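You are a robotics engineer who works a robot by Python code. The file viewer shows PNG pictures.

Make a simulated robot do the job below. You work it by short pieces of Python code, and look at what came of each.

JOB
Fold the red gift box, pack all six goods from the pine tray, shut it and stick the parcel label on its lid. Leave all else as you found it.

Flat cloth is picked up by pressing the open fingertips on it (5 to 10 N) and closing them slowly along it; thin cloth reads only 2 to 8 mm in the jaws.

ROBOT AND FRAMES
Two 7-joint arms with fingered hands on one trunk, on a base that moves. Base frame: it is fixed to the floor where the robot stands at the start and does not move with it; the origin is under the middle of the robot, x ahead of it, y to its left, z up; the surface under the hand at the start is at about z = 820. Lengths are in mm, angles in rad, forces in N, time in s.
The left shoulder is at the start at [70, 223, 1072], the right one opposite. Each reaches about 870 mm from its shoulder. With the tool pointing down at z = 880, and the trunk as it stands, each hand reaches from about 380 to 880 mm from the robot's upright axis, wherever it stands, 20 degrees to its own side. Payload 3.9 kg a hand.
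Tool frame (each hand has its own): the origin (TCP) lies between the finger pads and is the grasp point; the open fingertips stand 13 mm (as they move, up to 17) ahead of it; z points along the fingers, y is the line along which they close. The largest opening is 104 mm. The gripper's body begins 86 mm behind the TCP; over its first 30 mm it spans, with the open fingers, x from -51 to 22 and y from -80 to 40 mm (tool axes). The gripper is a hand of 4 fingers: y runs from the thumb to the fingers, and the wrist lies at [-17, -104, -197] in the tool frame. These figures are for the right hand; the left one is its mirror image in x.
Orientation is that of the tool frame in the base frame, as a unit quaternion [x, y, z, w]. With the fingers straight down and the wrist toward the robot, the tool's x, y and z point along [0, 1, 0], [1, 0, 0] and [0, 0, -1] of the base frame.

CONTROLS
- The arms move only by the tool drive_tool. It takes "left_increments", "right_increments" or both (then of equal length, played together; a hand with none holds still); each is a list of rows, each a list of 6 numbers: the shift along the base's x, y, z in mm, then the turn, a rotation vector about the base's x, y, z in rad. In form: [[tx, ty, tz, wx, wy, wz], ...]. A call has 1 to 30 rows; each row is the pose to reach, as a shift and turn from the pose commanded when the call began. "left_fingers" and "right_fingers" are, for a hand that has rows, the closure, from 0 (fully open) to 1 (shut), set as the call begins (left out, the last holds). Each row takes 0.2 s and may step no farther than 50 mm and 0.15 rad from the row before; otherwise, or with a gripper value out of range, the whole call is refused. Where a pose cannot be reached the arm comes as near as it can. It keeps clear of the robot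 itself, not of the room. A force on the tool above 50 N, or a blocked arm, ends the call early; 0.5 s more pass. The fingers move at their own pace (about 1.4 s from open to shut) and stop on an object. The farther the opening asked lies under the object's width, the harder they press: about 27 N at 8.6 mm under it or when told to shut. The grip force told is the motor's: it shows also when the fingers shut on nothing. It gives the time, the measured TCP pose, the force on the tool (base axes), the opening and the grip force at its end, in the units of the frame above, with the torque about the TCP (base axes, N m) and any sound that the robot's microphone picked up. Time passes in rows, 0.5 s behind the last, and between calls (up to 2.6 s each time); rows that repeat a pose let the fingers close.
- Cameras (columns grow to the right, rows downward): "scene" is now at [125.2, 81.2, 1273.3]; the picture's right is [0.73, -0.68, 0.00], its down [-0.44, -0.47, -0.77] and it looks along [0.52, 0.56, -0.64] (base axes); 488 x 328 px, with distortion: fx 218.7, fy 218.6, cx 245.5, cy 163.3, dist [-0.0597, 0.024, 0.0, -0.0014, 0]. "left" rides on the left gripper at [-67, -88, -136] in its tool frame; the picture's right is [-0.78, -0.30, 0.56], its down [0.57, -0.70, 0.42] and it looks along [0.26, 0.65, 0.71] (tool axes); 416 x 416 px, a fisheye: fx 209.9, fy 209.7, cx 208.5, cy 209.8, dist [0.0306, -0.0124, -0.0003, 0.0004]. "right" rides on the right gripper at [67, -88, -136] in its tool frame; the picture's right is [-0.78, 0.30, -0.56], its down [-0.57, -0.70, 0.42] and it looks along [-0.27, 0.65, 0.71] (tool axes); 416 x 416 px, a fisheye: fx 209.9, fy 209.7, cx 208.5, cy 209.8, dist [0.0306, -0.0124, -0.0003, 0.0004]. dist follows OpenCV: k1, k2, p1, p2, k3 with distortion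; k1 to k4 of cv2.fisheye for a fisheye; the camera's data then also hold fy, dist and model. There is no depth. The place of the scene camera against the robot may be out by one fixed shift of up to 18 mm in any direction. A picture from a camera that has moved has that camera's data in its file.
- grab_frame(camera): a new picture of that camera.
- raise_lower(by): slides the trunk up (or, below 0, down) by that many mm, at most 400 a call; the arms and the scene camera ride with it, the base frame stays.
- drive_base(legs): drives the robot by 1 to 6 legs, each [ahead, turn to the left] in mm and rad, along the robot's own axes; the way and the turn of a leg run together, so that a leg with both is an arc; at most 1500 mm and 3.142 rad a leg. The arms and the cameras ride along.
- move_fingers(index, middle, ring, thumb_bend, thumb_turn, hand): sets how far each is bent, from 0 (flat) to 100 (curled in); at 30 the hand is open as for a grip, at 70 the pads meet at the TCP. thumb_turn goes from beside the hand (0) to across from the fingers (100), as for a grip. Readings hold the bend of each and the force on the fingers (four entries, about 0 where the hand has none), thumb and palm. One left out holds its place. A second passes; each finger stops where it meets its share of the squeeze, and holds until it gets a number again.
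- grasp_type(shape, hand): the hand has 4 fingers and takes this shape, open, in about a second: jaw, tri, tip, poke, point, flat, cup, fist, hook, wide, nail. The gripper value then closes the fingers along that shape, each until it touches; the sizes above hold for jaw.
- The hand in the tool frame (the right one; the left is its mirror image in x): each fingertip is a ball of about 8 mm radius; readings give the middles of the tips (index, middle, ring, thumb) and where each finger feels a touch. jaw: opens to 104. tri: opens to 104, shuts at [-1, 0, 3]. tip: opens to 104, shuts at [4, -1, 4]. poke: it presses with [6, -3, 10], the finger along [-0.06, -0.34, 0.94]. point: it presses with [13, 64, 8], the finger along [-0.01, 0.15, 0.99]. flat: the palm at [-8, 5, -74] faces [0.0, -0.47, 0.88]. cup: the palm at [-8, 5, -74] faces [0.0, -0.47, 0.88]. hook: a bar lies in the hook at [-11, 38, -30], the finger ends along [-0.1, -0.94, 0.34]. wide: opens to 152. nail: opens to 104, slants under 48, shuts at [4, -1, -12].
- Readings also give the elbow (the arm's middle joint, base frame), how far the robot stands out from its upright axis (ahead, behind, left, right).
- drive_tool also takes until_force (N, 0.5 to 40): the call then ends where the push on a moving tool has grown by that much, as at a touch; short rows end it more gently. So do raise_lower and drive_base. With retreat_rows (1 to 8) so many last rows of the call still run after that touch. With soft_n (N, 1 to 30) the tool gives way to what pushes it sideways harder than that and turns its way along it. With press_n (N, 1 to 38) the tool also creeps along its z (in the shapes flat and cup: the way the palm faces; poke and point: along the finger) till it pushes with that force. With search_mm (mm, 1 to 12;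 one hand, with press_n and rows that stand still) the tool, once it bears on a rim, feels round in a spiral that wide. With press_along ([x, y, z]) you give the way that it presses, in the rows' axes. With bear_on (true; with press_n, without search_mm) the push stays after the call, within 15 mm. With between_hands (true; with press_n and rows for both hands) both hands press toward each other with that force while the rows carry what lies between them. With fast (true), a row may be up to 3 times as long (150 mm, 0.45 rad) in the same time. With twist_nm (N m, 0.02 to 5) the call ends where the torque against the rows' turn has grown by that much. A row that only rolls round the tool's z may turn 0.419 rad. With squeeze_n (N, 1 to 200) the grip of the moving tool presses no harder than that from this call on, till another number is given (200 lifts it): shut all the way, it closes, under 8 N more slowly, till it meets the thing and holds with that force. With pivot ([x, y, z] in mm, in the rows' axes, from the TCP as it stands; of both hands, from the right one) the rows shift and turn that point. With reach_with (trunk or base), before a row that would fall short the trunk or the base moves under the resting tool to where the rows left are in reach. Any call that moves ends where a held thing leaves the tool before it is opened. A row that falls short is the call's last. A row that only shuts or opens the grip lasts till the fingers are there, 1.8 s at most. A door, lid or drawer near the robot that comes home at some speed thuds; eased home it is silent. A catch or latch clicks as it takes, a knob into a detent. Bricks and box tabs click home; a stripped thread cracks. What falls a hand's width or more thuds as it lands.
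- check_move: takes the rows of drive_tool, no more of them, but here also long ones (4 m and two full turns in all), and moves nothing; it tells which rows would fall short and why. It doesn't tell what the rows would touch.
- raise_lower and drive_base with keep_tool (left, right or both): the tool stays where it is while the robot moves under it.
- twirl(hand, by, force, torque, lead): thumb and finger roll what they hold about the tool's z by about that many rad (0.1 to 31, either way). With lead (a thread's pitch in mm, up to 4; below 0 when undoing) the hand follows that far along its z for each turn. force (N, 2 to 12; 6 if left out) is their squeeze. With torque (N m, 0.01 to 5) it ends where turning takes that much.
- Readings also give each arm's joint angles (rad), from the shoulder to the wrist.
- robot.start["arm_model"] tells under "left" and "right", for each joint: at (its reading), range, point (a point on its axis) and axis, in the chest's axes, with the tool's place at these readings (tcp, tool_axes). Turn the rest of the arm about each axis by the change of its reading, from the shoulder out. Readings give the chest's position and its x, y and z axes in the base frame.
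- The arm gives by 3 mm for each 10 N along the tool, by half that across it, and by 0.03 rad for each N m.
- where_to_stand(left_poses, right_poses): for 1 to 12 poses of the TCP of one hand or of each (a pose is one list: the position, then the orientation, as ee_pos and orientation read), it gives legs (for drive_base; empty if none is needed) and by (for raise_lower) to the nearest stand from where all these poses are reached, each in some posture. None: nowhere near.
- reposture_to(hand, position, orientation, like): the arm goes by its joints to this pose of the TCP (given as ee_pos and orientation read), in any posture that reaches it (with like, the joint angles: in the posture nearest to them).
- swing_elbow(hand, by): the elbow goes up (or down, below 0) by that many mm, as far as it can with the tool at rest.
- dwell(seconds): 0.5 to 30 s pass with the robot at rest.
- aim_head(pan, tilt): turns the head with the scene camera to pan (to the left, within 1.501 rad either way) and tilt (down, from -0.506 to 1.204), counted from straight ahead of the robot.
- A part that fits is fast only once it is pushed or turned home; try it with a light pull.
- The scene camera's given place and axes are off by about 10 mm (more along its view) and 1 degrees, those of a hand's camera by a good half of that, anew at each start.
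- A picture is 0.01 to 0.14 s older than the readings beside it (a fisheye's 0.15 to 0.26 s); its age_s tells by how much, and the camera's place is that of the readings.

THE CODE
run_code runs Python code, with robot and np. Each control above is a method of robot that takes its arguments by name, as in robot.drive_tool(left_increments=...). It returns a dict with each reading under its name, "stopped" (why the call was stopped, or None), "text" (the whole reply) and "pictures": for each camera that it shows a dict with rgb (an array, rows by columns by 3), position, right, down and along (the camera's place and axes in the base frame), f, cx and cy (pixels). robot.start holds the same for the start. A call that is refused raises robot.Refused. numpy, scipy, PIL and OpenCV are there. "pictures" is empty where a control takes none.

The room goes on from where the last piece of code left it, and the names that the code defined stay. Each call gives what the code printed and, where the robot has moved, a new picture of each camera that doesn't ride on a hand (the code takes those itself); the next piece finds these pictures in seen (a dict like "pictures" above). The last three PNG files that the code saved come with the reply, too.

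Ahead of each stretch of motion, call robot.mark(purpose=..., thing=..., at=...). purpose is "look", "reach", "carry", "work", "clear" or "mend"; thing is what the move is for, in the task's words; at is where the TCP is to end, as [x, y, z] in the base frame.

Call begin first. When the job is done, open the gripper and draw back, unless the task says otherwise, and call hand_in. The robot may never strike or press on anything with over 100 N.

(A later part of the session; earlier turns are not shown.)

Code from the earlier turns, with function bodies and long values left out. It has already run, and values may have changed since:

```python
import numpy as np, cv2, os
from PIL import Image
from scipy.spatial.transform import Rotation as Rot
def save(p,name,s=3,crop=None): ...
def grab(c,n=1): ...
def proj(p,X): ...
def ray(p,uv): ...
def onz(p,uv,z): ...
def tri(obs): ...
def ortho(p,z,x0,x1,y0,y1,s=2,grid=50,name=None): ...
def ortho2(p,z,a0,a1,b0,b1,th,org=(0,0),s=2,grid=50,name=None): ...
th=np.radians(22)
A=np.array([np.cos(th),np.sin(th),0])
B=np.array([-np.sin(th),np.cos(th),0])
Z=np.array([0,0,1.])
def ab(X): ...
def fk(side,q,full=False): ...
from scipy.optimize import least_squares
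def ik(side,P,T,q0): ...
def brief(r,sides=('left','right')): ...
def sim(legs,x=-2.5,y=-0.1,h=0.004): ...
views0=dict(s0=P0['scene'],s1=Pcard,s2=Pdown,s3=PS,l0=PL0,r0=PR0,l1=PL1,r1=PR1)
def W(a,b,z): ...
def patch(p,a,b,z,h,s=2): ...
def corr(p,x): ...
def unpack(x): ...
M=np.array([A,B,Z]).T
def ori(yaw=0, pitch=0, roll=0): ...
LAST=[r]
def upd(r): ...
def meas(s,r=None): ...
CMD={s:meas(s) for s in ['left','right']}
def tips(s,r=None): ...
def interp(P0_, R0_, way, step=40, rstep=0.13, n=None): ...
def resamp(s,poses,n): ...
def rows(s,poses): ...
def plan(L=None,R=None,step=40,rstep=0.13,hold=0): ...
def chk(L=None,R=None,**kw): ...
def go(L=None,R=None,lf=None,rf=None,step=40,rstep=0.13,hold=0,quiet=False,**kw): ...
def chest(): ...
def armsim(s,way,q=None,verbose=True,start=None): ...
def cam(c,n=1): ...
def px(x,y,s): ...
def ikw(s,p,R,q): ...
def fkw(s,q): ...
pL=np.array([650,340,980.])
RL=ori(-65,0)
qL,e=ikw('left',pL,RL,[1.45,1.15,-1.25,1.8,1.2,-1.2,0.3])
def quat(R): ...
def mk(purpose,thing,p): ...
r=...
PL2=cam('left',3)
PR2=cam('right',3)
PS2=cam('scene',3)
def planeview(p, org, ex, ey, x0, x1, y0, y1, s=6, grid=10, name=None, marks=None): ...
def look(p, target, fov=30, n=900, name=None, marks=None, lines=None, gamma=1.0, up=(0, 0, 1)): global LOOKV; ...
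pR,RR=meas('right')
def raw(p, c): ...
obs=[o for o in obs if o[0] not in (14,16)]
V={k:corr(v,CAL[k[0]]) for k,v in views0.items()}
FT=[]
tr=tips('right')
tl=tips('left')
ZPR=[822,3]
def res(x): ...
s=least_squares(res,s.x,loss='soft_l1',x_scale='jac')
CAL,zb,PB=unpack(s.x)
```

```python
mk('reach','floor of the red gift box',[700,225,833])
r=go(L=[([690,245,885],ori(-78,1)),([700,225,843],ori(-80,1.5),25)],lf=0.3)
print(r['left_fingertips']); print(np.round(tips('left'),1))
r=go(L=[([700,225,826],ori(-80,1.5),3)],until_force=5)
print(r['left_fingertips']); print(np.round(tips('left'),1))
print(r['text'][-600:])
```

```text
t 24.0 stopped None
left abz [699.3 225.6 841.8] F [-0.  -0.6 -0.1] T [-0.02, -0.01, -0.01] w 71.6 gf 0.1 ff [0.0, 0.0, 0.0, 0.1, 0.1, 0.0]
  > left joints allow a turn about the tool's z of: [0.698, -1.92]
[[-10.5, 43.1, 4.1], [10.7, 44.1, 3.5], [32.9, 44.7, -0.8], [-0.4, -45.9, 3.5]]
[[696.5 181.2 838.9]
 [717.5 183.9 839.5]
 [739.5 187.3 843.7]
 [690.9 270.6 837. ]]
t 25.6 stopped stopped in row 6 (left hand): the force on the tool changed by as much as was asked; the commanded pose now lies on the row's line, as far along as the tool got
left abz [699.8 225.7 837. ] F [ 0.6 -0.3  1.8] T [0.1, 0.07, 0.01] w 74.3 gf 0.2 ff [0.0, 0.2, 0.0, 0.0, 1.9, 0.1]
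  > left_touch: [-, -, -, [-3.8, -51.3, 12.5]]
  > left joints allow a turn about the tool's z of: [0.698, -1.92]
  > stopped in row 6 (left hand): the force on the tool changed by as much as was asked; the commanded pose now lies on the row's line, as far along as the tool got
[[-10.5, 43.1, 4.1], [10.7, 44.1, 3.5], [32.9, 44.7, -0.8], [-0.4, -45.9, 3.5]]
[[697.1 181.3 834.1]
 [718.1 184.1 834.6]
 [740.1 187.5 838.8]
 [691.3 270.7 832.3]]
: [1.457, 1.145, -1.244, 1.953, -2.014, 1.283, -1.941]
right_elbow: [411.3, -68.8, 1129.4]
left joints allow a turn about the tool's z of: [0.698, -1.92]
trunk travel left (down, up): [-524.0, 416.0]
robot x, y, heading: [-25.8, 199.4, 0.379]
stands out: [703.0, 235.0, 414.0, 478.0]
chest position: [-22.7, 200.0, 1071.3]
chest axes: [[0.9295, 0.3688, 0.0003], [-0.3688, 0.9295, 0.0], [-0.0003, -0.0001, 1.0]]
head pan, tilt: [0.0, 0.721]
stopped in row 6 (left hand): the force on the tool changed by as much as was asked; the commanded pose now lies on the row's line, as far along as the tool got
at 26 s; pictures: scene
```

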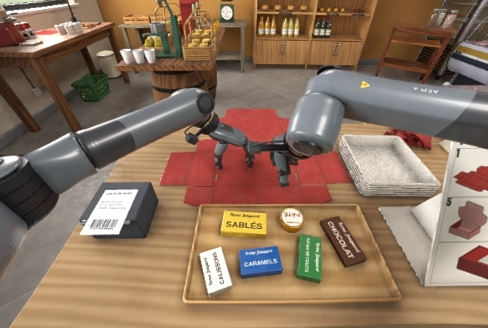

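```python
mk('work','red gift box blank (slide it clear of tray and basket)',[740,260,834])
p=CMD['left'][0]
r=go(L=[(p+[0,0,-1.5],ori(-80,-1.5),1),(p+[0,0,-1.5],ori(-80,-1.5)),(p+[40,35,-1.5],ori(-80,-1.5),7)],press_n=6,bear_on=True)
print(np.round(tips('left'),1))
PS3=cam('scene',2); PR3=cam('right',2); PL3=cam('left',2)
ortho2(PS3,823,500,1000,-150,520,th,s=1.6,name='a.png'); ortho2(PL3,823,500,900,-150,520,th,s=1.6,name='b.png'); ortho2(PR3,823,500,900,-150,520,th,s=1.6,name='c.png');
```

```text
t 28.3 stopped None
left abz [739.1 259.1 836.2] F [-2.2 -0.7  4.7] T [-0.25, -0.16, -0.1] w 73.4 gf 0.1 ff [0.0, 6.0, 0.1, 0.1, 0.1, 0.0]
  > left_still pressing with: 6
  > left_touch: [-, [11.1, 42.9, 12.3], -, -]
  > left joints allow a turn about the tool's z of: [0.349, -2.269]
[[736.2 214.9 831.5]
 [757.1 218.  831.5]
 [779.2 220.7 836.3]
 [730.8 304.3 833.4]]
at 28 s; pictures: scene, a.png, b.png, c.png
```

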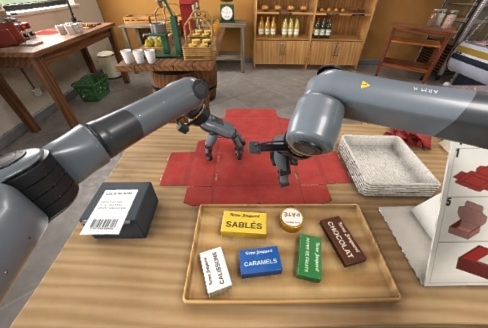

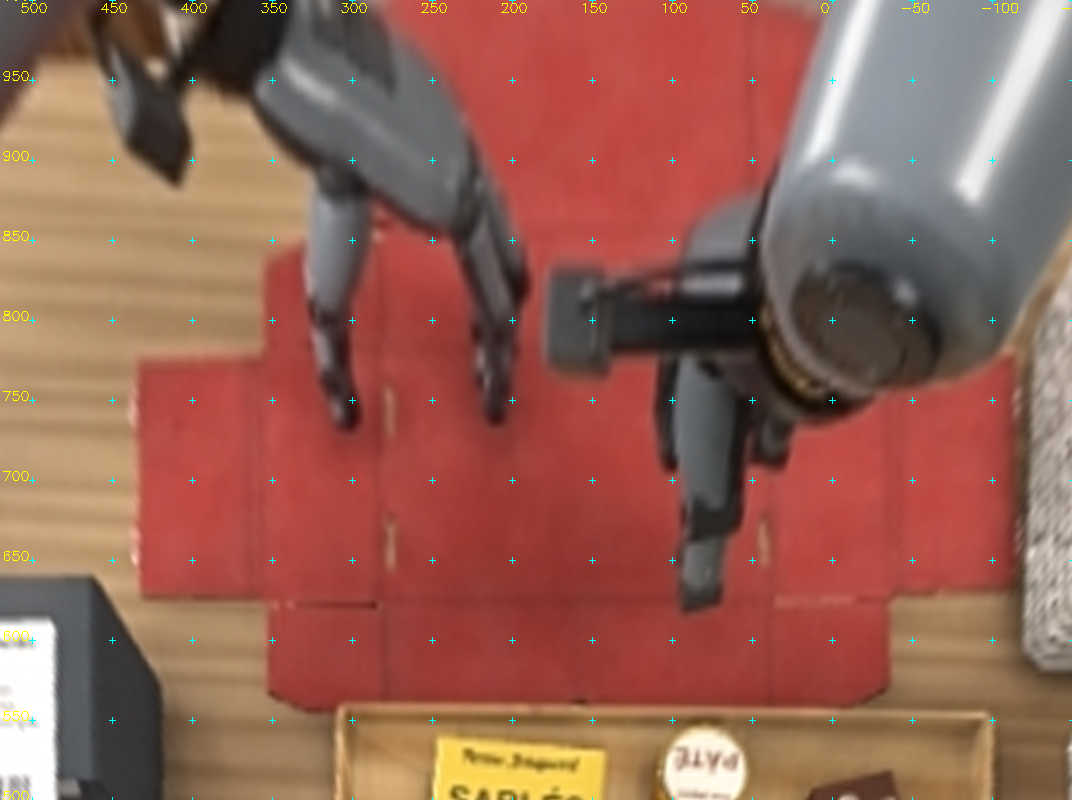

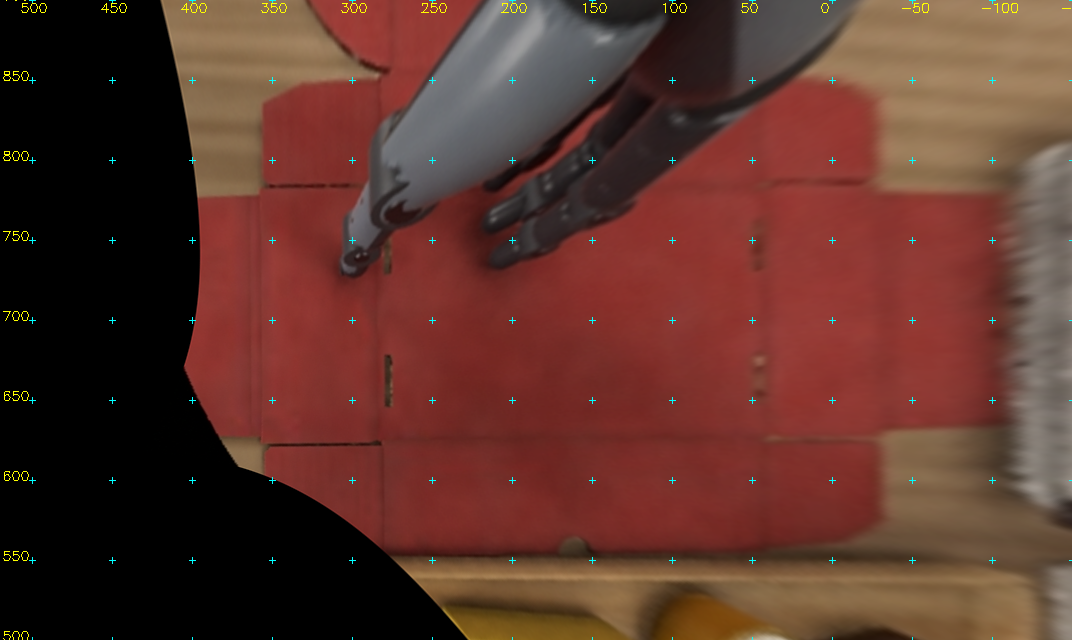

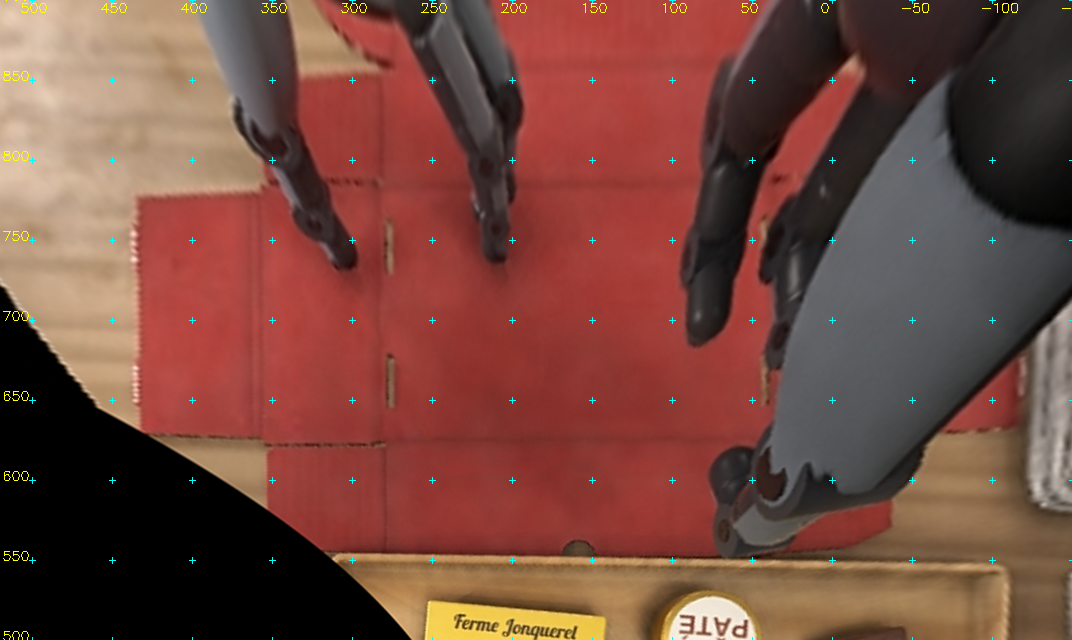

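```python
look(PR3,meas('left')[0]+[0,0,20],32,900,'a.png',marks=tips('left'),gamma=0.6)
mk('mend','red gift box blank (press with the pads)',[685,185,820])
p=CMD['left'][0]
r=go(L=[(p+[-15,-20,8],ori(-80,0)),([685,185,842],ori(-80,0))],lf=0.0,quiet=True)
r=upd(robot.grasp_type(shape='wide',hand='left')); print(r['left_fingertips'],r['left_bend']); print(np.round(tips('left'),1))
PR=cam('right',2); look(PR,meas('left')[0]+[0,0,30],60,900,'b.png',marks=tips('left'),gamma=0.6);
```

```text
[[-15.1, 81.4, -12.2], [10.5, 82.7, -11.5], [37.4, 81.3, -14.6], [0.0, -83.1, -13.9]] [15.0, 17.0, 15.0, 0.0, 96.0]
[[686.2 102.6 851. ]
 [711.7 105.7 850.3]
 [737.9 111.7 853.3]
 [672.7 267.2 852.3]]
at 30 s; pictures: scene, a.png, b.png
```

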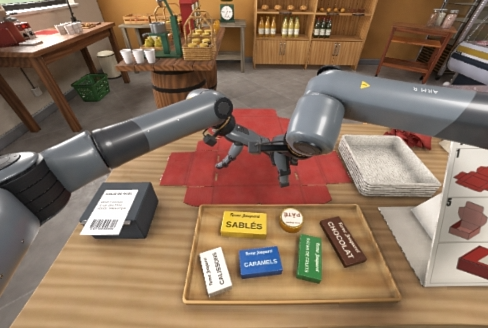

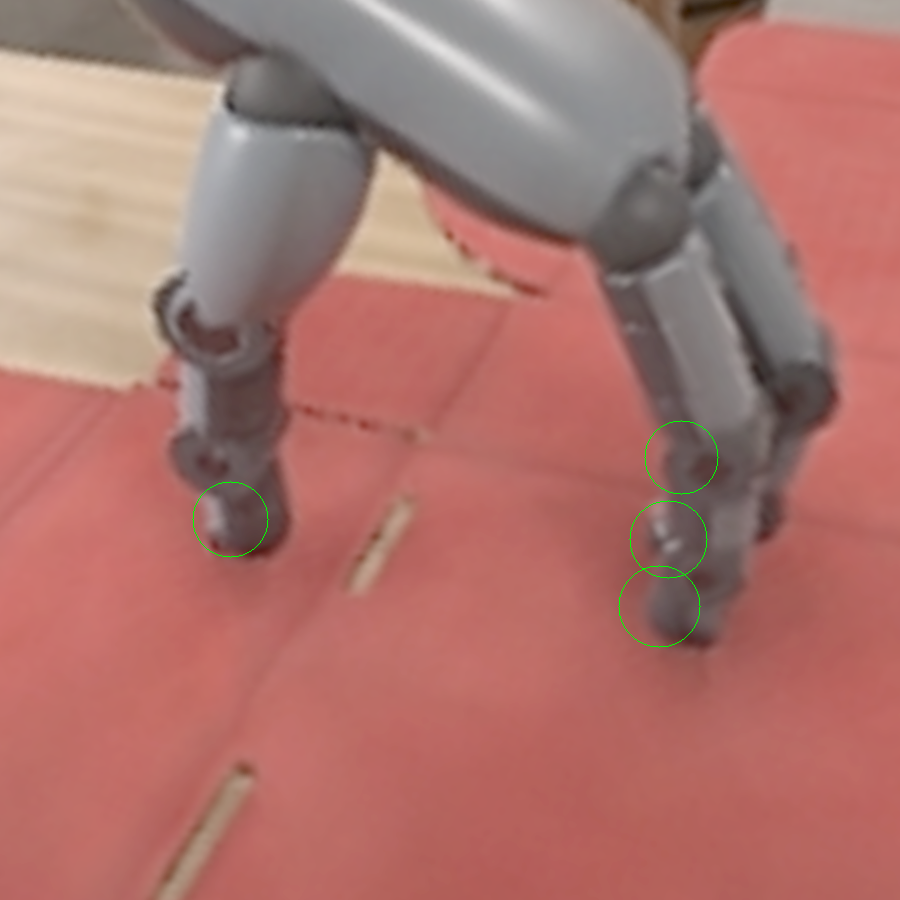

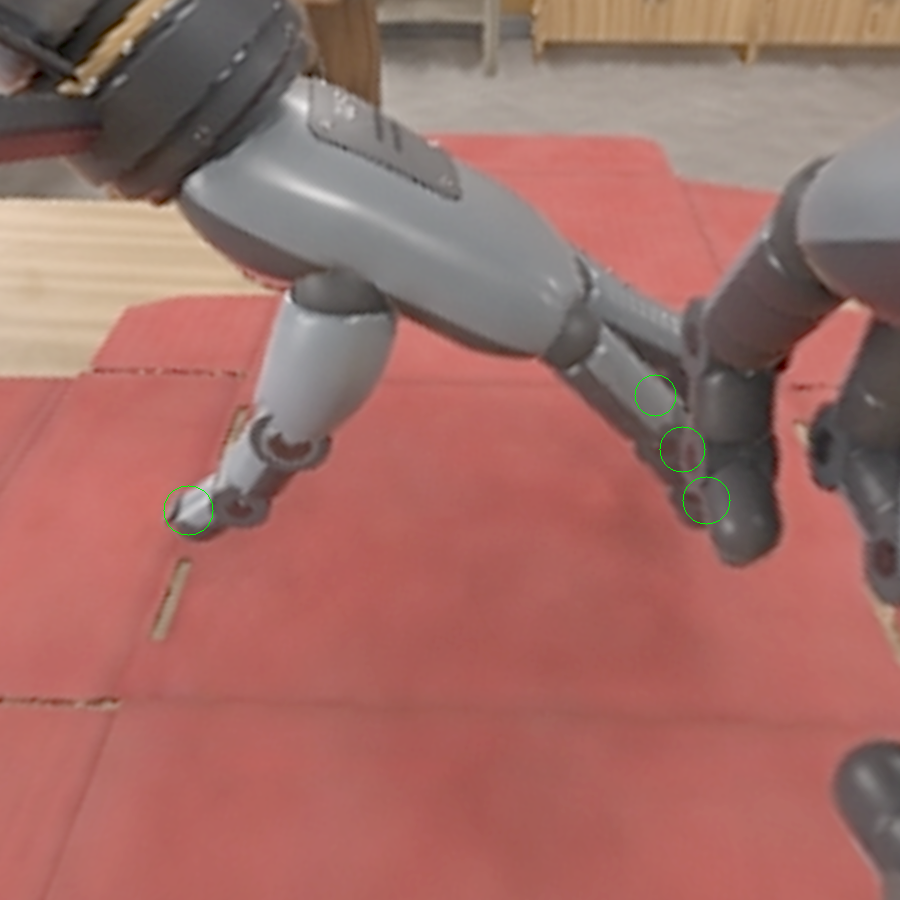

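```python
def sync(s):
    m=meas(s); CMD[s]=(m[0],CMD[s][1] if np.linalg.norm(Rot.from_matrix(m[1]@CMD[s][1].T).as_rotvec())<0.015 else m[1])
sync('left'); p=CMD['left'][0]; print(p)
mk('work','red gift box blank (slide it clear of tray and basket)',p+[40,35,-20])
r=go(L=[(p+[0,0,-18],ori(-80,0.7),9)],quiet=True)
p=CMD['left'][0]
r=go(L=[(p,ori(-80,0.7))]*4+[(p+[40,35,0],ori(-80,0.7),7)],press_n=7,bear_on=True)
print(np.round(tips('left'),1))
PS3=cam('scene',2); PR3=cam('right',2); PL3=cam('left',2)
ortho2(PS3,823,500,1000,-150,520,th,s=1.6,name='a.png'); ortho2(PL3,823,500,900,-150,520,th,s=1.6,name='b.png'); ortho2(PR3,823,500,900,-150,520,th,s=1.6,name='c.png');
```

```text
[687.05070575 185.32060796 838.6       ]
t 34.1 stopped None
left abz [726.7 220.4 816. ] F [-2.5 -0.4  6.3] T [0.06, -0.05, 0.01] w 151.8 gf 0.0 ff [0.0, 3.8, 0.0, 0.0, 3.6, 0.1]
  > left_still pressing with: 7
  > left_touch: [-, [9.8, 87.8, -5.8], -, [1.5, -84.1, -8.4]]
  > left joints allow a turn about the tool's z of: [0.349, -1.92]
[[726.5 136.1 830.6]
 [751.9 139.4 831.1]
 [777.7 145.  834.2]
 [712.8 303.2 829.9]]
at 34 s; pictures: scene, a.png, b.png, c.png
```

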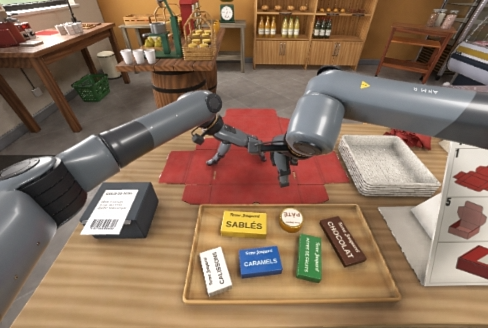

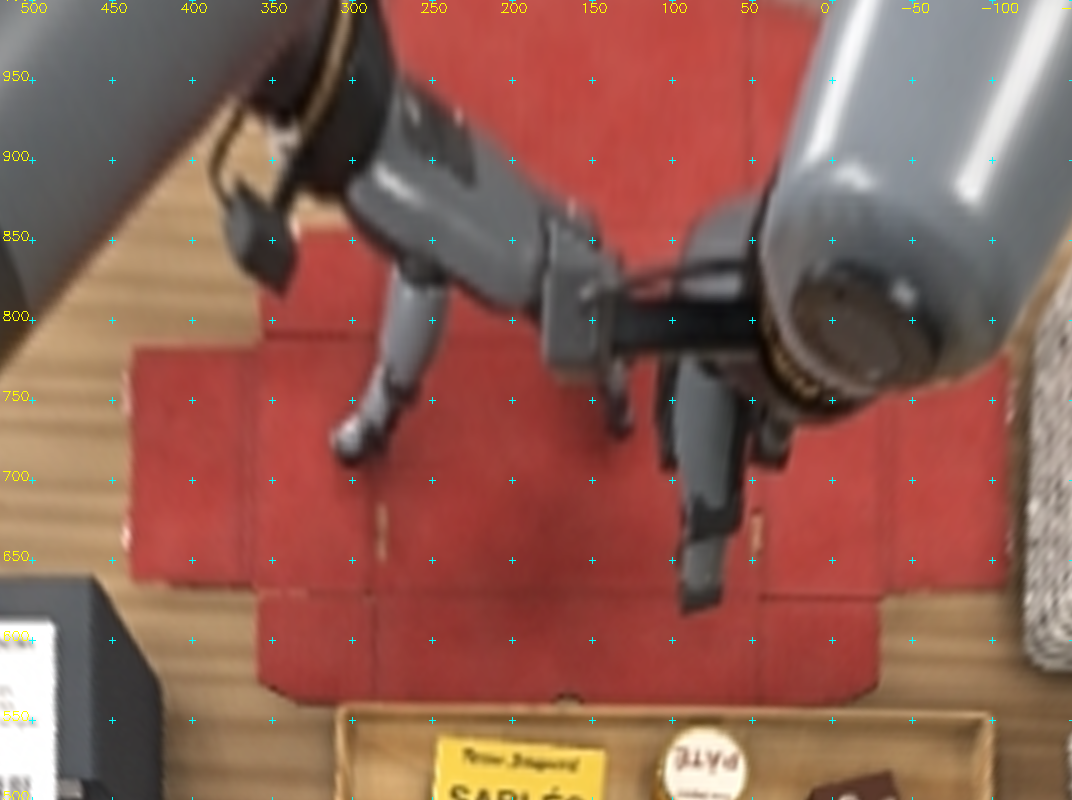

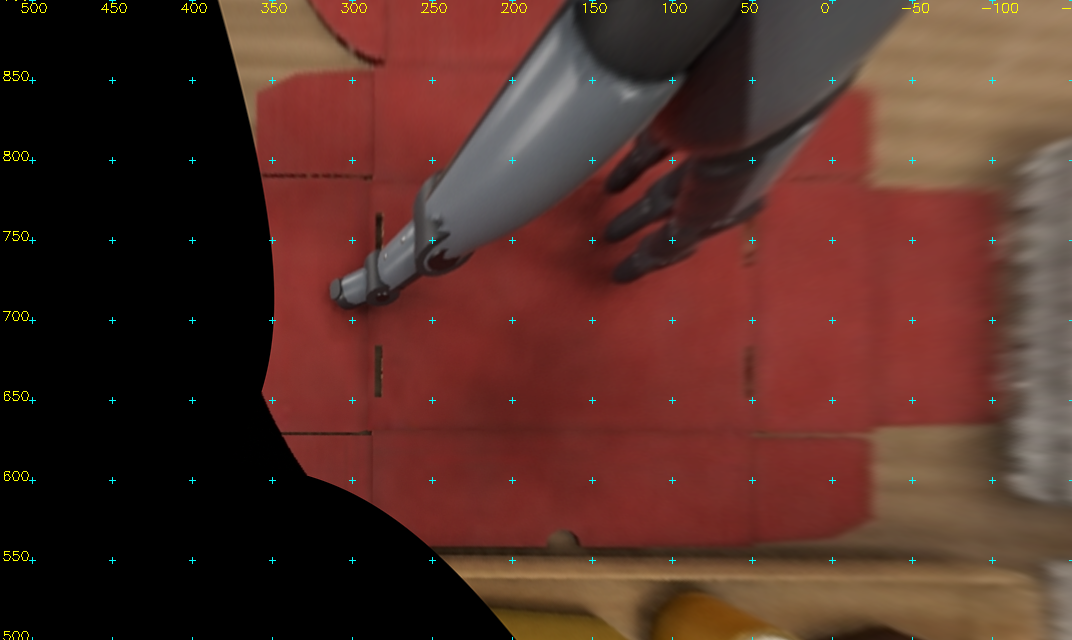

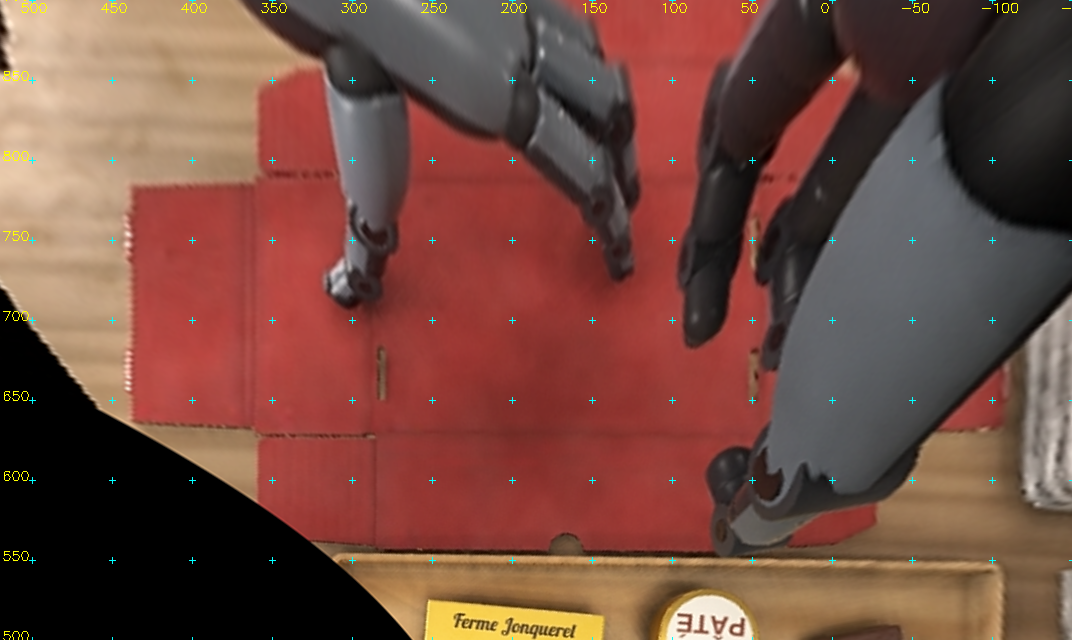

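```python
mk('mend','red gift box blank (press with the pads)',[685,205,820])
sync('left'); p=CMD['left'][0]
r=go(L=[(p+[-8,-3,10],ori(-80,0)),([683,205,828],ori(-80,-1))],quiet=True)
r=upd(robot.move_fingers(hand='left',index=2,middle=2,ring=2)); print(r['left_fingertips'],r['left_bend']); print(np.round(tips('left'),1)); print(meas('left')[0])
PR=cam('right',2); look(PR,meas('left')[0]+[0,-30,30],60,900,'b.png',marks=tips('left'),gamma=0.6);
```

```text
[[-16.0, 94.3, -21.5], [10.8, 90.1, -9.2], [37.5, 90.2, -18.3], [1.3, -84.8, -13.8]] [0.0, 12.0, 6.0, 0.0, 96.0]
[[683.1 109.9 843. ]
 [708.7 118.9 830.7]
 [735.  123.4 839.7]
 [668.5 289.3 836.8]]
[682.14483547 205.74565231 822.3       ]
at 36 s; pictures: scene, b.png
```

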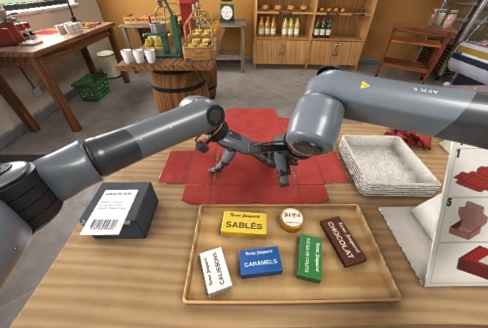

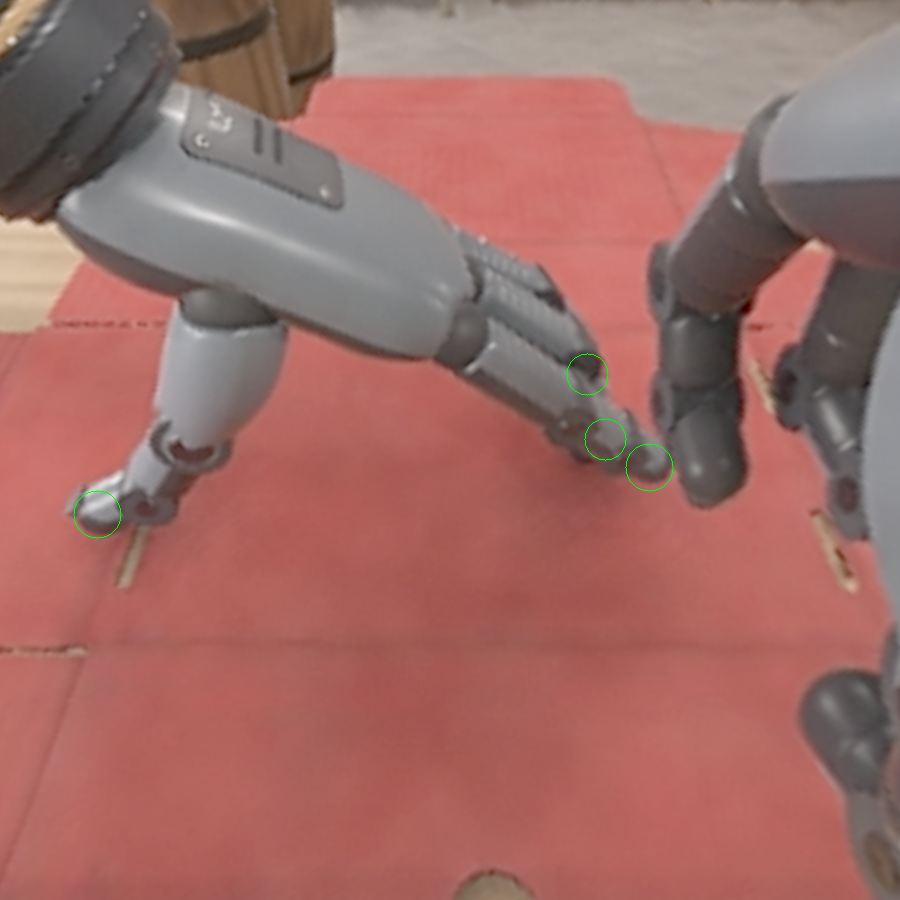

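```python
mk('work','red gift box blank (slide it clear of tray and basket)',[719,236,820])
sync('left'); p=CMD['left'][0]
r=go(L=[(p+[0,0,-3],ori(-80,1.0))]*4+[(p+[9,8,-3],ori(-80,1.0),4)],press_n=6,bear_on=True)
print(r['left_fingertips'])
PR3=cam('right',2); ortho2(PR3,823,500,900,-150,520,th,s=1.6,name='c.png');
```

```text
t 38.4 stopped None
left abz [690.  212.6 814.9] F [-1.8 -1.2  5.9] T [0.44, 0.24, 0.19] w 165.2 gf 3.2 ff [0.1, 0.0, 0.1, 0.0, 5.6, 0.1]
  > left_still pressing with: 6
  > left_touch: [-, -, -, [-1.3, -85.6, -7.0]]
  > left joints allow a turn about the tool's z of: [0.873, -1.745]
[[-16.0, 94.3, -21.5], [11.2, 103.0, -16.7], [37.9, 93.2, -21.7], [-2.0, -85.4, -15.4]]
at 38 s; pictures: scene, c.png
```

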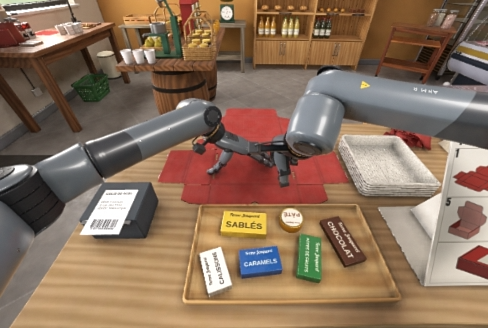

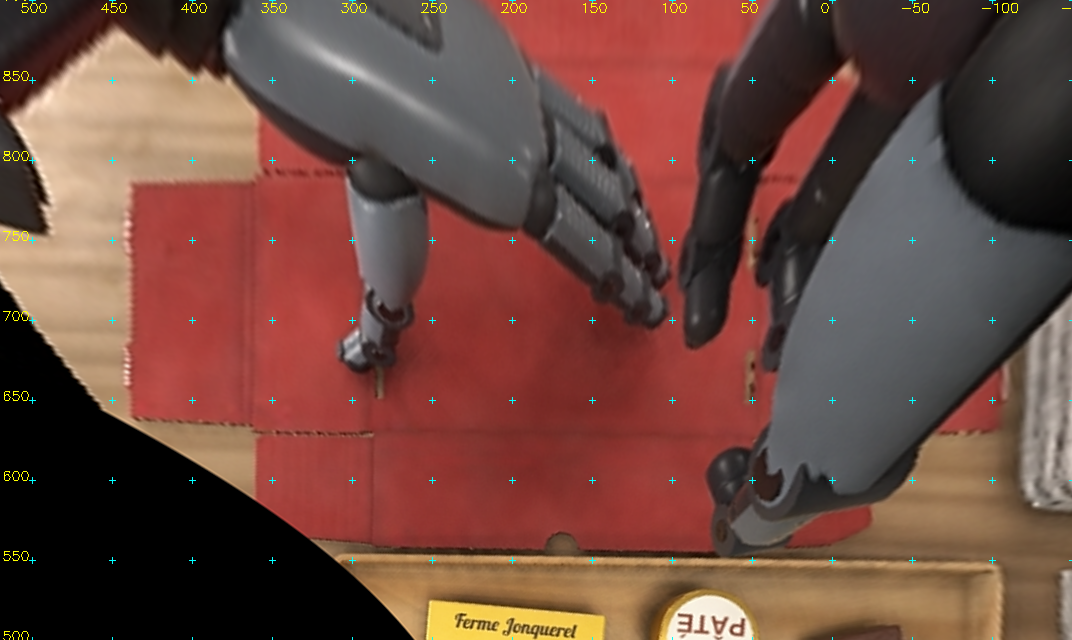

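```python
def at(X,R,pt): return np.array(X,float)-R@np.array(pt,float)
CARD=np.array([[a,b,820+(a-360)*260/155] for a in np.linspace(360,515,12) for b in np.linspace(-158,-550,25)])
def segd(P,a,b):
    d=b-a; t=np.clip((P-a)@d/(d@d),0,1); return np.linalg.norm(P-(a+t[:,None]*d),axis=1).min()
def armsim(s,way,q=None,verbose=True,start=None):
    c,Rc=chest(); q=np.array(LAST[0][s+'_joint angles']) if q is None else q
    out=[]
    for p,R in interp(*(start or CMD[s]),[w[:2] for w in way],step=50,rstep=0.15):
        q,e=ik(s,Rc.T@(M@p-c),Rc.T@M@R,q)
        P_,T_,pts=fkw(s,q)
        d=min(segd(CARD,pts[3],pts[5]),segd(CARD,pts[1],pts[3]))
        out.append(f"{np.round(p)} e{e:.0f} el{np.round(pts[3])} wr{np.round(pts[5])} card{d:.0f} {np.round(q,2)}")
    if verbose: print('\n'.join(out if verbose==2 else out[::-1][::max(1,len(out)//4)][::-1]))
    return q
IDX_OPEN=np.array([12.6,57.9,2.3])
Rr=ori(-35,-10)
wayR=[(at([770,0,880],Rr,IDX_OPEN),Rr),(at([800,-42,840],Rr,IDX_OPEN),Rr,30)]
armsim('right',wayR+[(at([800,20,830],Rr,IDX_OPEN),Rr)],verbose=2)
wayL=[([670,260,870],ori(-60,0)),([600,325,890],ori(-10,0))]
sync('left'); armsim('left',wayL); chk(L=wayL,R=wayR);
ortho2(cam('scene',2),823,560,900,-150,100,th,s=3,grid=10,name='a.png');
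```

```text
[615.  92. 898.] e0 el[ 357. -216. 1130.] wr[ 516.   86. 1098.] card118 [ 1.45  1.12 -1.25  1.85 -1.99  1.32 -1.92]
[641.  75. 897.] e0 el[ 363. -210. 1127.] wr[ 548.   78. 1100.] card106 [ 1.45  1.09 -1.26  1.73 -1.97  1.35 -1.9 ]
[666.  57. 895.] e0 el[ 371. -201. 1124.] wr[ 581.   69. 1102.] card95 [ 1.46  1.05 -1.26  1.59 -1.96  1.38 -1.89]
[691.  40. 894.] e0 el[ 380. -189. 1121.] wr[ 615.   59. 1103.] card84 [ 1.46  1.   -1.27  1.44 -1.94  1.42 -1.88]
[716.  22. 892.] e0 el[ 390. -174. 1117.] wr[ 650.   48. 1104.] card76 [ 1.47  0.94 -1.27  1.27 -1.93  1.45 -1.88]
[731.   1. 872.] e0 el[ 390. -176. 1108.] wr[ 665.   27. 1084.] card63 [ 1.44  0.93 -1.28  1.2  -1.93  1.39 -1.93]
[746. -20. 852.] e0 el[ 391. -175. 1098.] wr[ 680.    6. 1064.] card52 [ 1.4   0.91 -1.28  1.12 -1.94  1.33 -1.99]
[746.  11. 847.] e0 el[ 400. -158. 1095.] wr[ 680.   37. 1059.] card65 [ 1.42  0.85 -1.29  1.1  -1.96  1.35 -1.94]
[746.  42. 842.] e0 el[ 409. -138. 1092.] wr[ 680.   68. 1054.] card77 [ 1.43  0.78 -1.3   1.08 -1.97  1.36 -1.9 ]
[683. 228. 833.] e0 el[ 392.  553. 1036.] wr[ 668.  333. 1030.] card517 [ 1.17  0.82 -1.06  1.55  1.64 -1.01 -0.42]
[670. 260. 870.] e0 el[ 368.  592. 1055.] wr[ 632.  359. 1067.] card530 [ 1.16  1.   -1.05  1.77  1.52 -0.98 -0.07]
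[647. 282. 877.] e0 el[ 341.  622. 1060.] wr[ 582.  366. 1073.] card528 [ 1.1   1.13 -1.05  1.99  1.26 -0.97  0.39]
[623. 303. 883.] e0 el[ 319.  641. 1063.] wr[ 538.  365. 1080.] card524 [ 1.04  1.22 -1.03  2.16  1.04 -1.07  0.8 ]
[600. 325. 890.] e0 el[ 305.  652. 1067.] wr[ 500.  360. 1087.] card518 [ 1.01  1.28 -1.02  2.29  0.91 -1.23  1.15]
every row is in reach
left fingertips at the last pose, as now bent (base frame): [[530.0, 531.0, 911.0], [533.0, 559.0, 905.0], [519.0, 584.0, 910.0], [352.0, 509.0, 901.0]]
right fingertips at the last pose, as now bent (base frame): [[730.0, 267.0, 860.0], [702.0, 252.0, 899.0], [695.0, 234.0, 908.0], [674.0, 271.0, 871.0]]
at 38 s; pictures: scene, a.png
```

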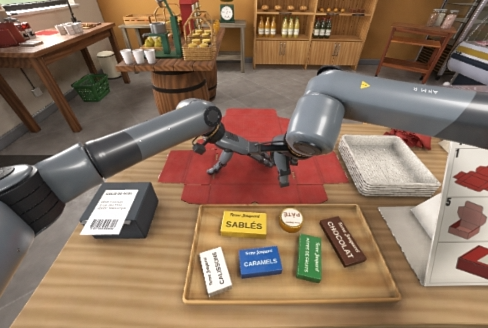

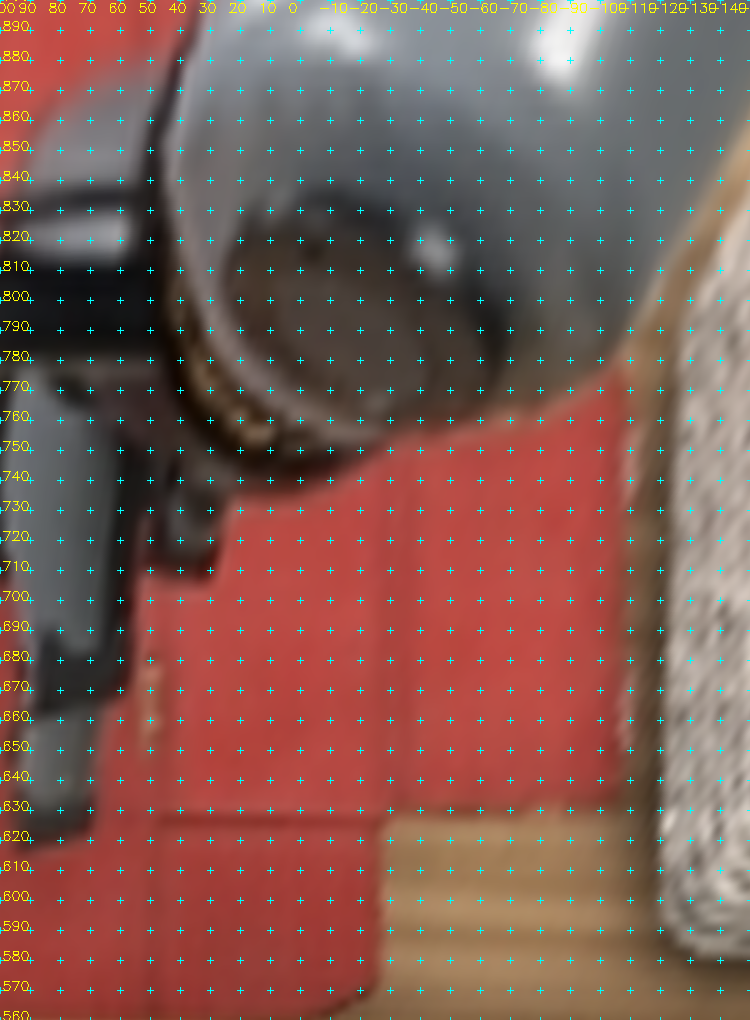

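```python
V={k:corr(v,CAL[k[0]]) for k,v in views0.items()}
X,e=tri([(V['s1'],px(617,203,3)),(V['s0'],px(1378,464,3)),(V['s3'],px(1363,391,3))]);print('card top',ab(X),e)
mk('reach','edge of the red gift box blank',wayR[-1][0])
r=upd(robot.swing_elbow(hand='right',by=90)); print(ab(r['right_elbow']))
armsim('right',wayR)
r=go(L=[([680,225,845],ori(-75,0)),([650,280,880],ori(-45,0))],R=wayR[:1],rf=0)
r=upd(robot.grasp_type(shape='nail',hand='left'))
sync('left')
r=go(L=[([590,330,885],ori(0,0))],R=[(at([802,-43,842],Rr,IDX_OPEN),Rr,30)],lf=0.6)
print(np.round(tips('right'),1),ab(r['right_elbow']),r['left_fingertips'])
PR=cam('right',2); look(PR,tips('right')[0],45,900,'a.png',marks=tips('right')[:1],gamma=0.7); ortho2(PR,823,700,900,-120,80,th,s=4,grid=10,name='b.png');
```

```text
card top [ 503.  -152.9 1083.7] [array([0.1, 0.4]), array([ 0.1, -0.1]), array([ 0. , -0.3])]
[ 345.1 -190.7 1220. ]
[615.  92. 898.] e0 el[ 348. -188. 1216.] wr[ 516.   86. 1098.] card155 [ 1.9   1.12 -1.79  1.83 -1.79  1.05 -1.82]
[641.  75. 897.] e0 el[ 355. -183. 1210.] wr[ 548.   78. 1100.] card143 [ 1.88  1.09 -1.79  1.71 -1.74  1.09 -1.82]
[666.  57. 895.] e0 el[ 364. -175. 1203.] wr[ 581.   69. 1102.] card132 [ 1.85  1.05 -1.8   1.58 -1.69  1.13 -1.82]
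[691.  40. 894.] e0 el[ 374. -165. 1195.] wr[ 615.   59. 1103.] card122 [ 1.82  1.   -1.8   1.43 -1.64  1.17 -1.83]
[716.  22. 892.] e0 el[ 385. -153. 1185.] wr[ 650.   48. 1104.] card114 [ 1.79  0.94 -1.79  1.26 -1.59  1.22 -1.84]
[731.   1. 872.] e0 el[ 389. -154. 1172.] wr[ 665.   27. 1084.] card95 [ 1.74  0.93 -1.8   1.19 -1.59  1.17 -1.9 ]
[746. -20. 852.] e0 el[ 393. -154. 1157.] wr[ 680.    6. 1064.] card77 [ 1.69  0.91 -1.8   1.11 -1.58  1.12 -1.96]
t 41.6 stopped None
left abz [650.9 282.1 877.4] F [0.4 0.6 0.7] T [-0.01, 0.01, 0.0] w 164.7 gf 0.1 ff [0.0, 0.0, 0.0, 0.0, 0.0, 0.1]
right abz [715.9  24.8 891.8] F [ 0.3 -0.6  0.3] T [-0.04, -0.01, 0.01] w 97.3 gf 0.2 ff [0.1, 0.0, 0.0, 0.1, 0.0, 0.1]
  > left joints allow a turn about the tool's z of: [2.967, -2.793]
  > right joints allow a turn about the tool's z of: [1.222, -0.873]
t 44.4 stopped None
left abz [589.7 328.1 883.2] F [-0.2  0.5 -0.9] T [0.0, 0.0, 0.02] w 41.3 gf 0.1 ff [0.1, 0.1, 0.1, 0.1, 0.0, 0.1]
right abz [749.8 -18.6 853.6] F [-0.3 -0.2 -0.2] T [-0.05, 0.0, -0.02] w 97.3 gf 0.0 ff [0.1, 0.0, 0.0, 0.1, 0.0, 0.0]
  > left joints allow a turn about the tool's z of: [4.189, -1.745]
  > right joints allow a turn about the tool's z of: [0.873, -0.698]
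[[803.  -41.2 841.1]
 [747.1 -30.  899.1]
 [734.9 -44.1 908.2]
 [700.1  15.9 862.4]] [ 391.7 -153.9 1159.8] [[-9.9, 27.1, -12.5], [11.1, -2.7, -45.7], [30.9, -6.7, -54.0], [-1.5, -30.5, -11.4]]
at 45 s; pictures: scene, a.png, b.png
```

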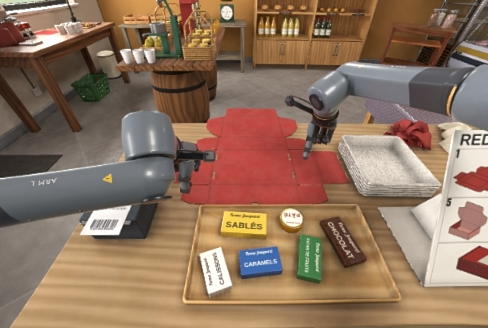

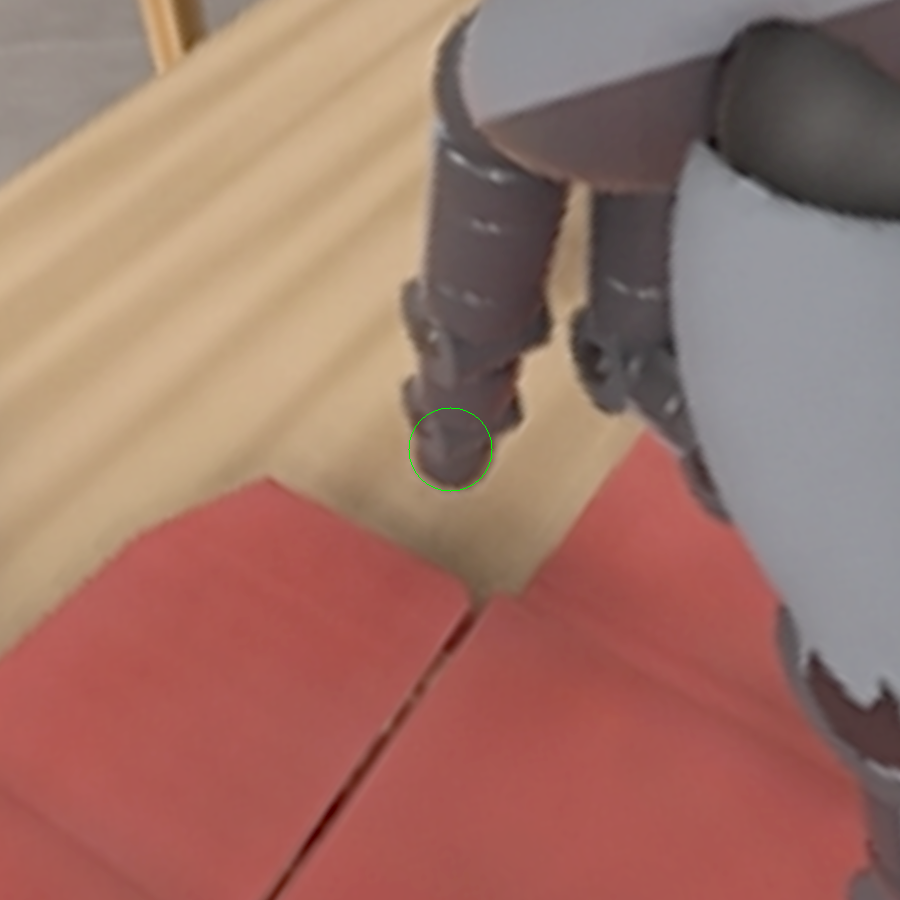

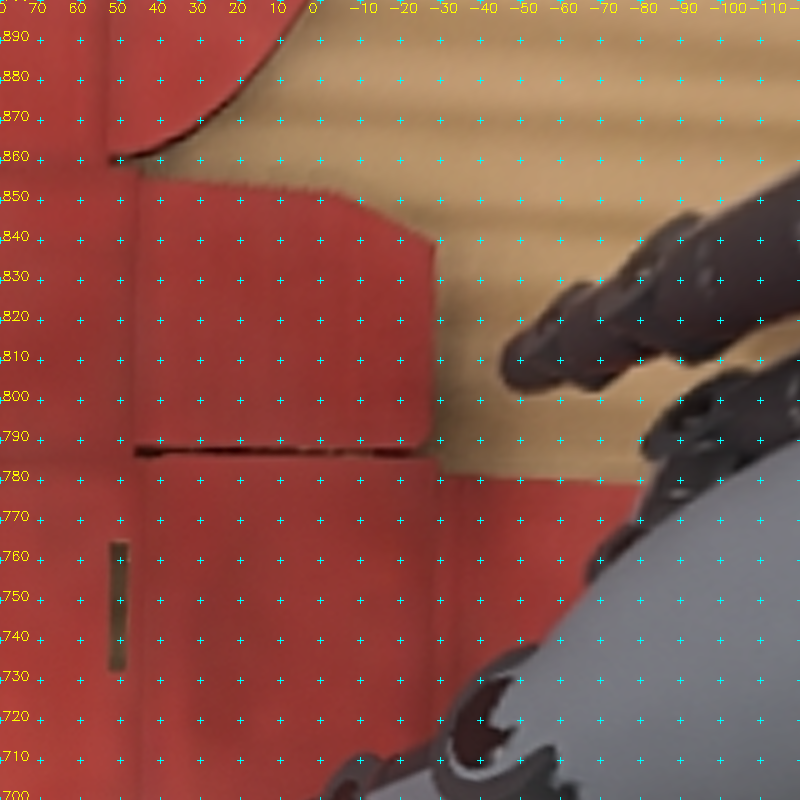

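```python
mk('work','red gift box blank (push it 50 mm left)',at([796,14,830],Rr,IDX_OPEN))
off=CMD['right'][0]-meas('right')[0]
r=go(R=[(at([796,-42,834],Rr,IDX_OPEN),Rr,10),(at([796,-42,826],Rr,IDX_OPEN),Rr,2)],until_force=2)
print(np.round(tips('right')[0],1)); p=CMD['right'][0]
r=go(R=[(p+[0,56,0],Rr,8)],press_n=2,press_along=[0,0,-1])
print(np.round(tips('right')[0],1))
PL=cam('left',2); PS_=cam('scene',2)
ortho2(PS_,823,500,1000,-150,520,th,s=1.6,name='a.png'); ortho2(PL,823,520,680,220,440,th,s=4,grid=10,name='b.png');
```

```text
t 46.1 stopped None
right abz [745.  -17.  839.8] F [-0.  -0.1  1.2] T [-0.01, -0.04, -0.03] w 97.3 gf 0.0 ff [0.7, 0.0, 0.0, 0.0, 0.0, 0.1]
  > right_touch: [[12.3, 60.5, 10.5], -, -, -]
  > right joints allow a turn about the tool's z of: [1.047, -0.698]
[798.2 -39.7 827.5]
t 48.0 stopped None
right abz [743.6  39.7 839.8] F [ 0.2 -0.7  2. ] T [-0.04, -0.14, -0.07] w 92.9 gf 0.0 ff [2.6, 0.0, 0.1, 0.0, 0.1, 0.0]
  > right_touch: [[13.4, 57.4, 8.4], -, -, -]
  > right joints allow a turn about the tool's z of: [0.873, -0.873]
[796.2  18.3 827.2]
at 48 s; pictures: scene, a.png, b.png
```

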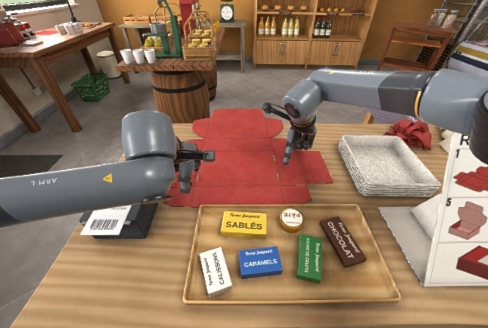

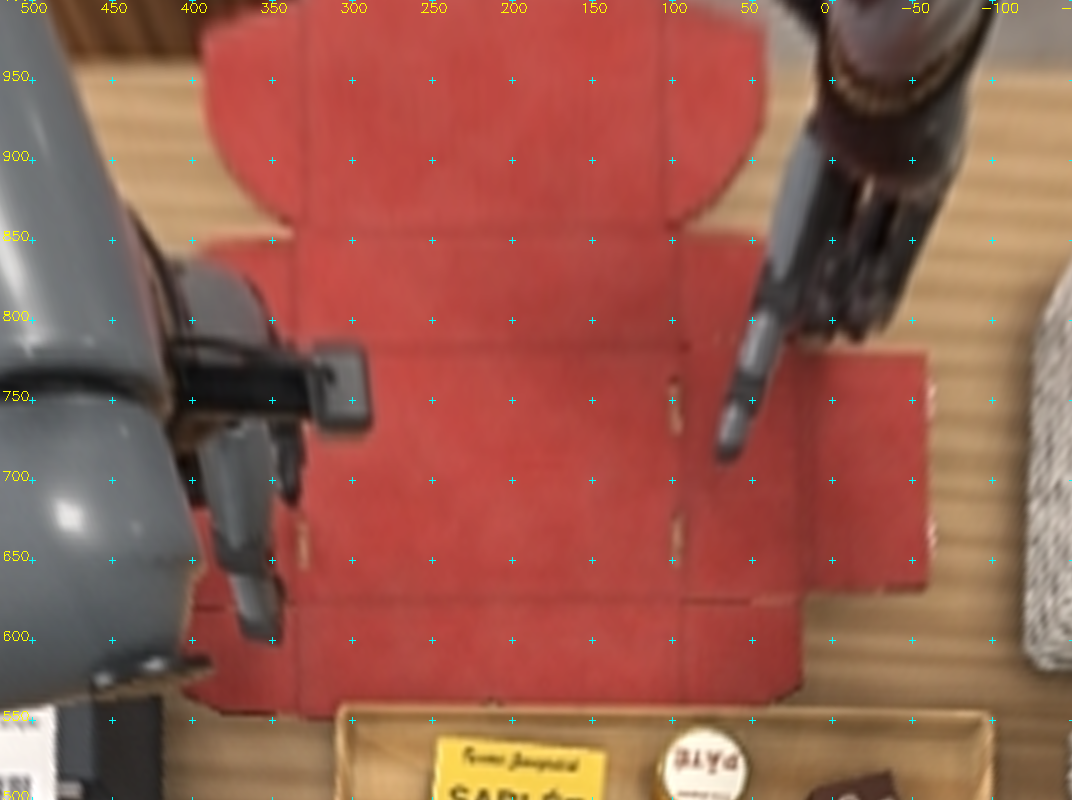

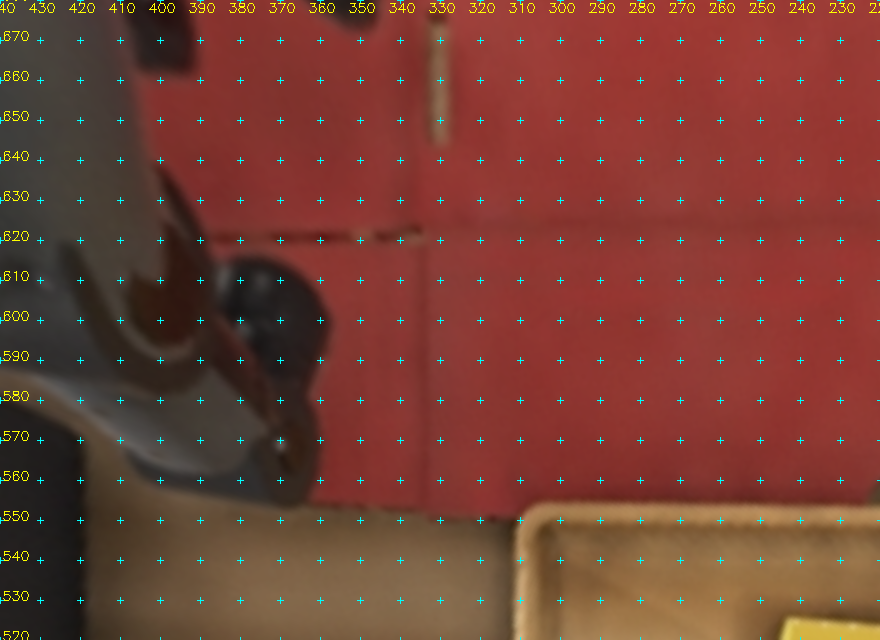

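```python
THL=np.array([-1.5,-30.5,-11.4])
Rl=ori(-10,4)
sync('right'); p=CMD['right'][0]
wayR=[(p+[-5,-3,25],ori(-30,-8)),([712,165,848],ori(80,0))]
wayL=[(at([535,326,850],Rl,THL),Rl,10),(at([535,326,838],Rl,THL),Rl,6)]
armsim('right',wayR); chk(L=wayL,R=wayR)
```

```text
[737.  47. 864.] e0 el[ 396. -143. 1166.] wr[ 657.   58. 1072.] card103 [ 1.73  0.88 -1.78  1.21 -1.62  1.06 -2.02]
[730.  76. 860.] e0 el[ 391. -161. 1151.] wr[ 648.   47. 1065.] card88 [ 1.65  0.93 -1.69  1.27 -1.55  0.87 -2.46]
[724. 106. 856.] e9 el[ 390. -176. 1094.] wr[ 648.   45. 1057.] card64 [ 1.39  0.92 -1.34  1.27 -1.57  0.88 -2.98]
[718. 135. 852.] e91 el[ 389. -169. 1138.] wr[ 593.   87. 1038.] card96 [ 1.59  0.95 -1.64  1.49 -1.57  0.63 -2.98]
[712. 165. 848.] e159 el[ 389. -103. 1224.] wr[546.  93. 991.] card155 [ 2.    0.78 -2.26  1.64 -1.57  0.05 -2.98]
right hand would fall short: row 10, 11, 12, 13, 14, 15, 16 (row 10: joint 7 at its end (1 is at the shoulder); short by 9.0 mm and 0.14 rad; another posture of the arm reaches the last pose; with reach_with the robot looks for a place from which the rows are in reach)
left fingertips at the last pose, as now bent (base frame): [[433.0, 506.0, 842.0], [396.0, 520.0, 874.0], [387.0, 537.0, 882.0], [374.0, 503.0, 839.0]]
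right fingertips at the last pose, as now bent (base frame): [[578.0, 462.0, 842.0], [610.0, 418.0, 892.0], [629.0, 418.0, 900.0], [611.0, 360.0, 845.0]]
at 50 s; pictures: scene
```

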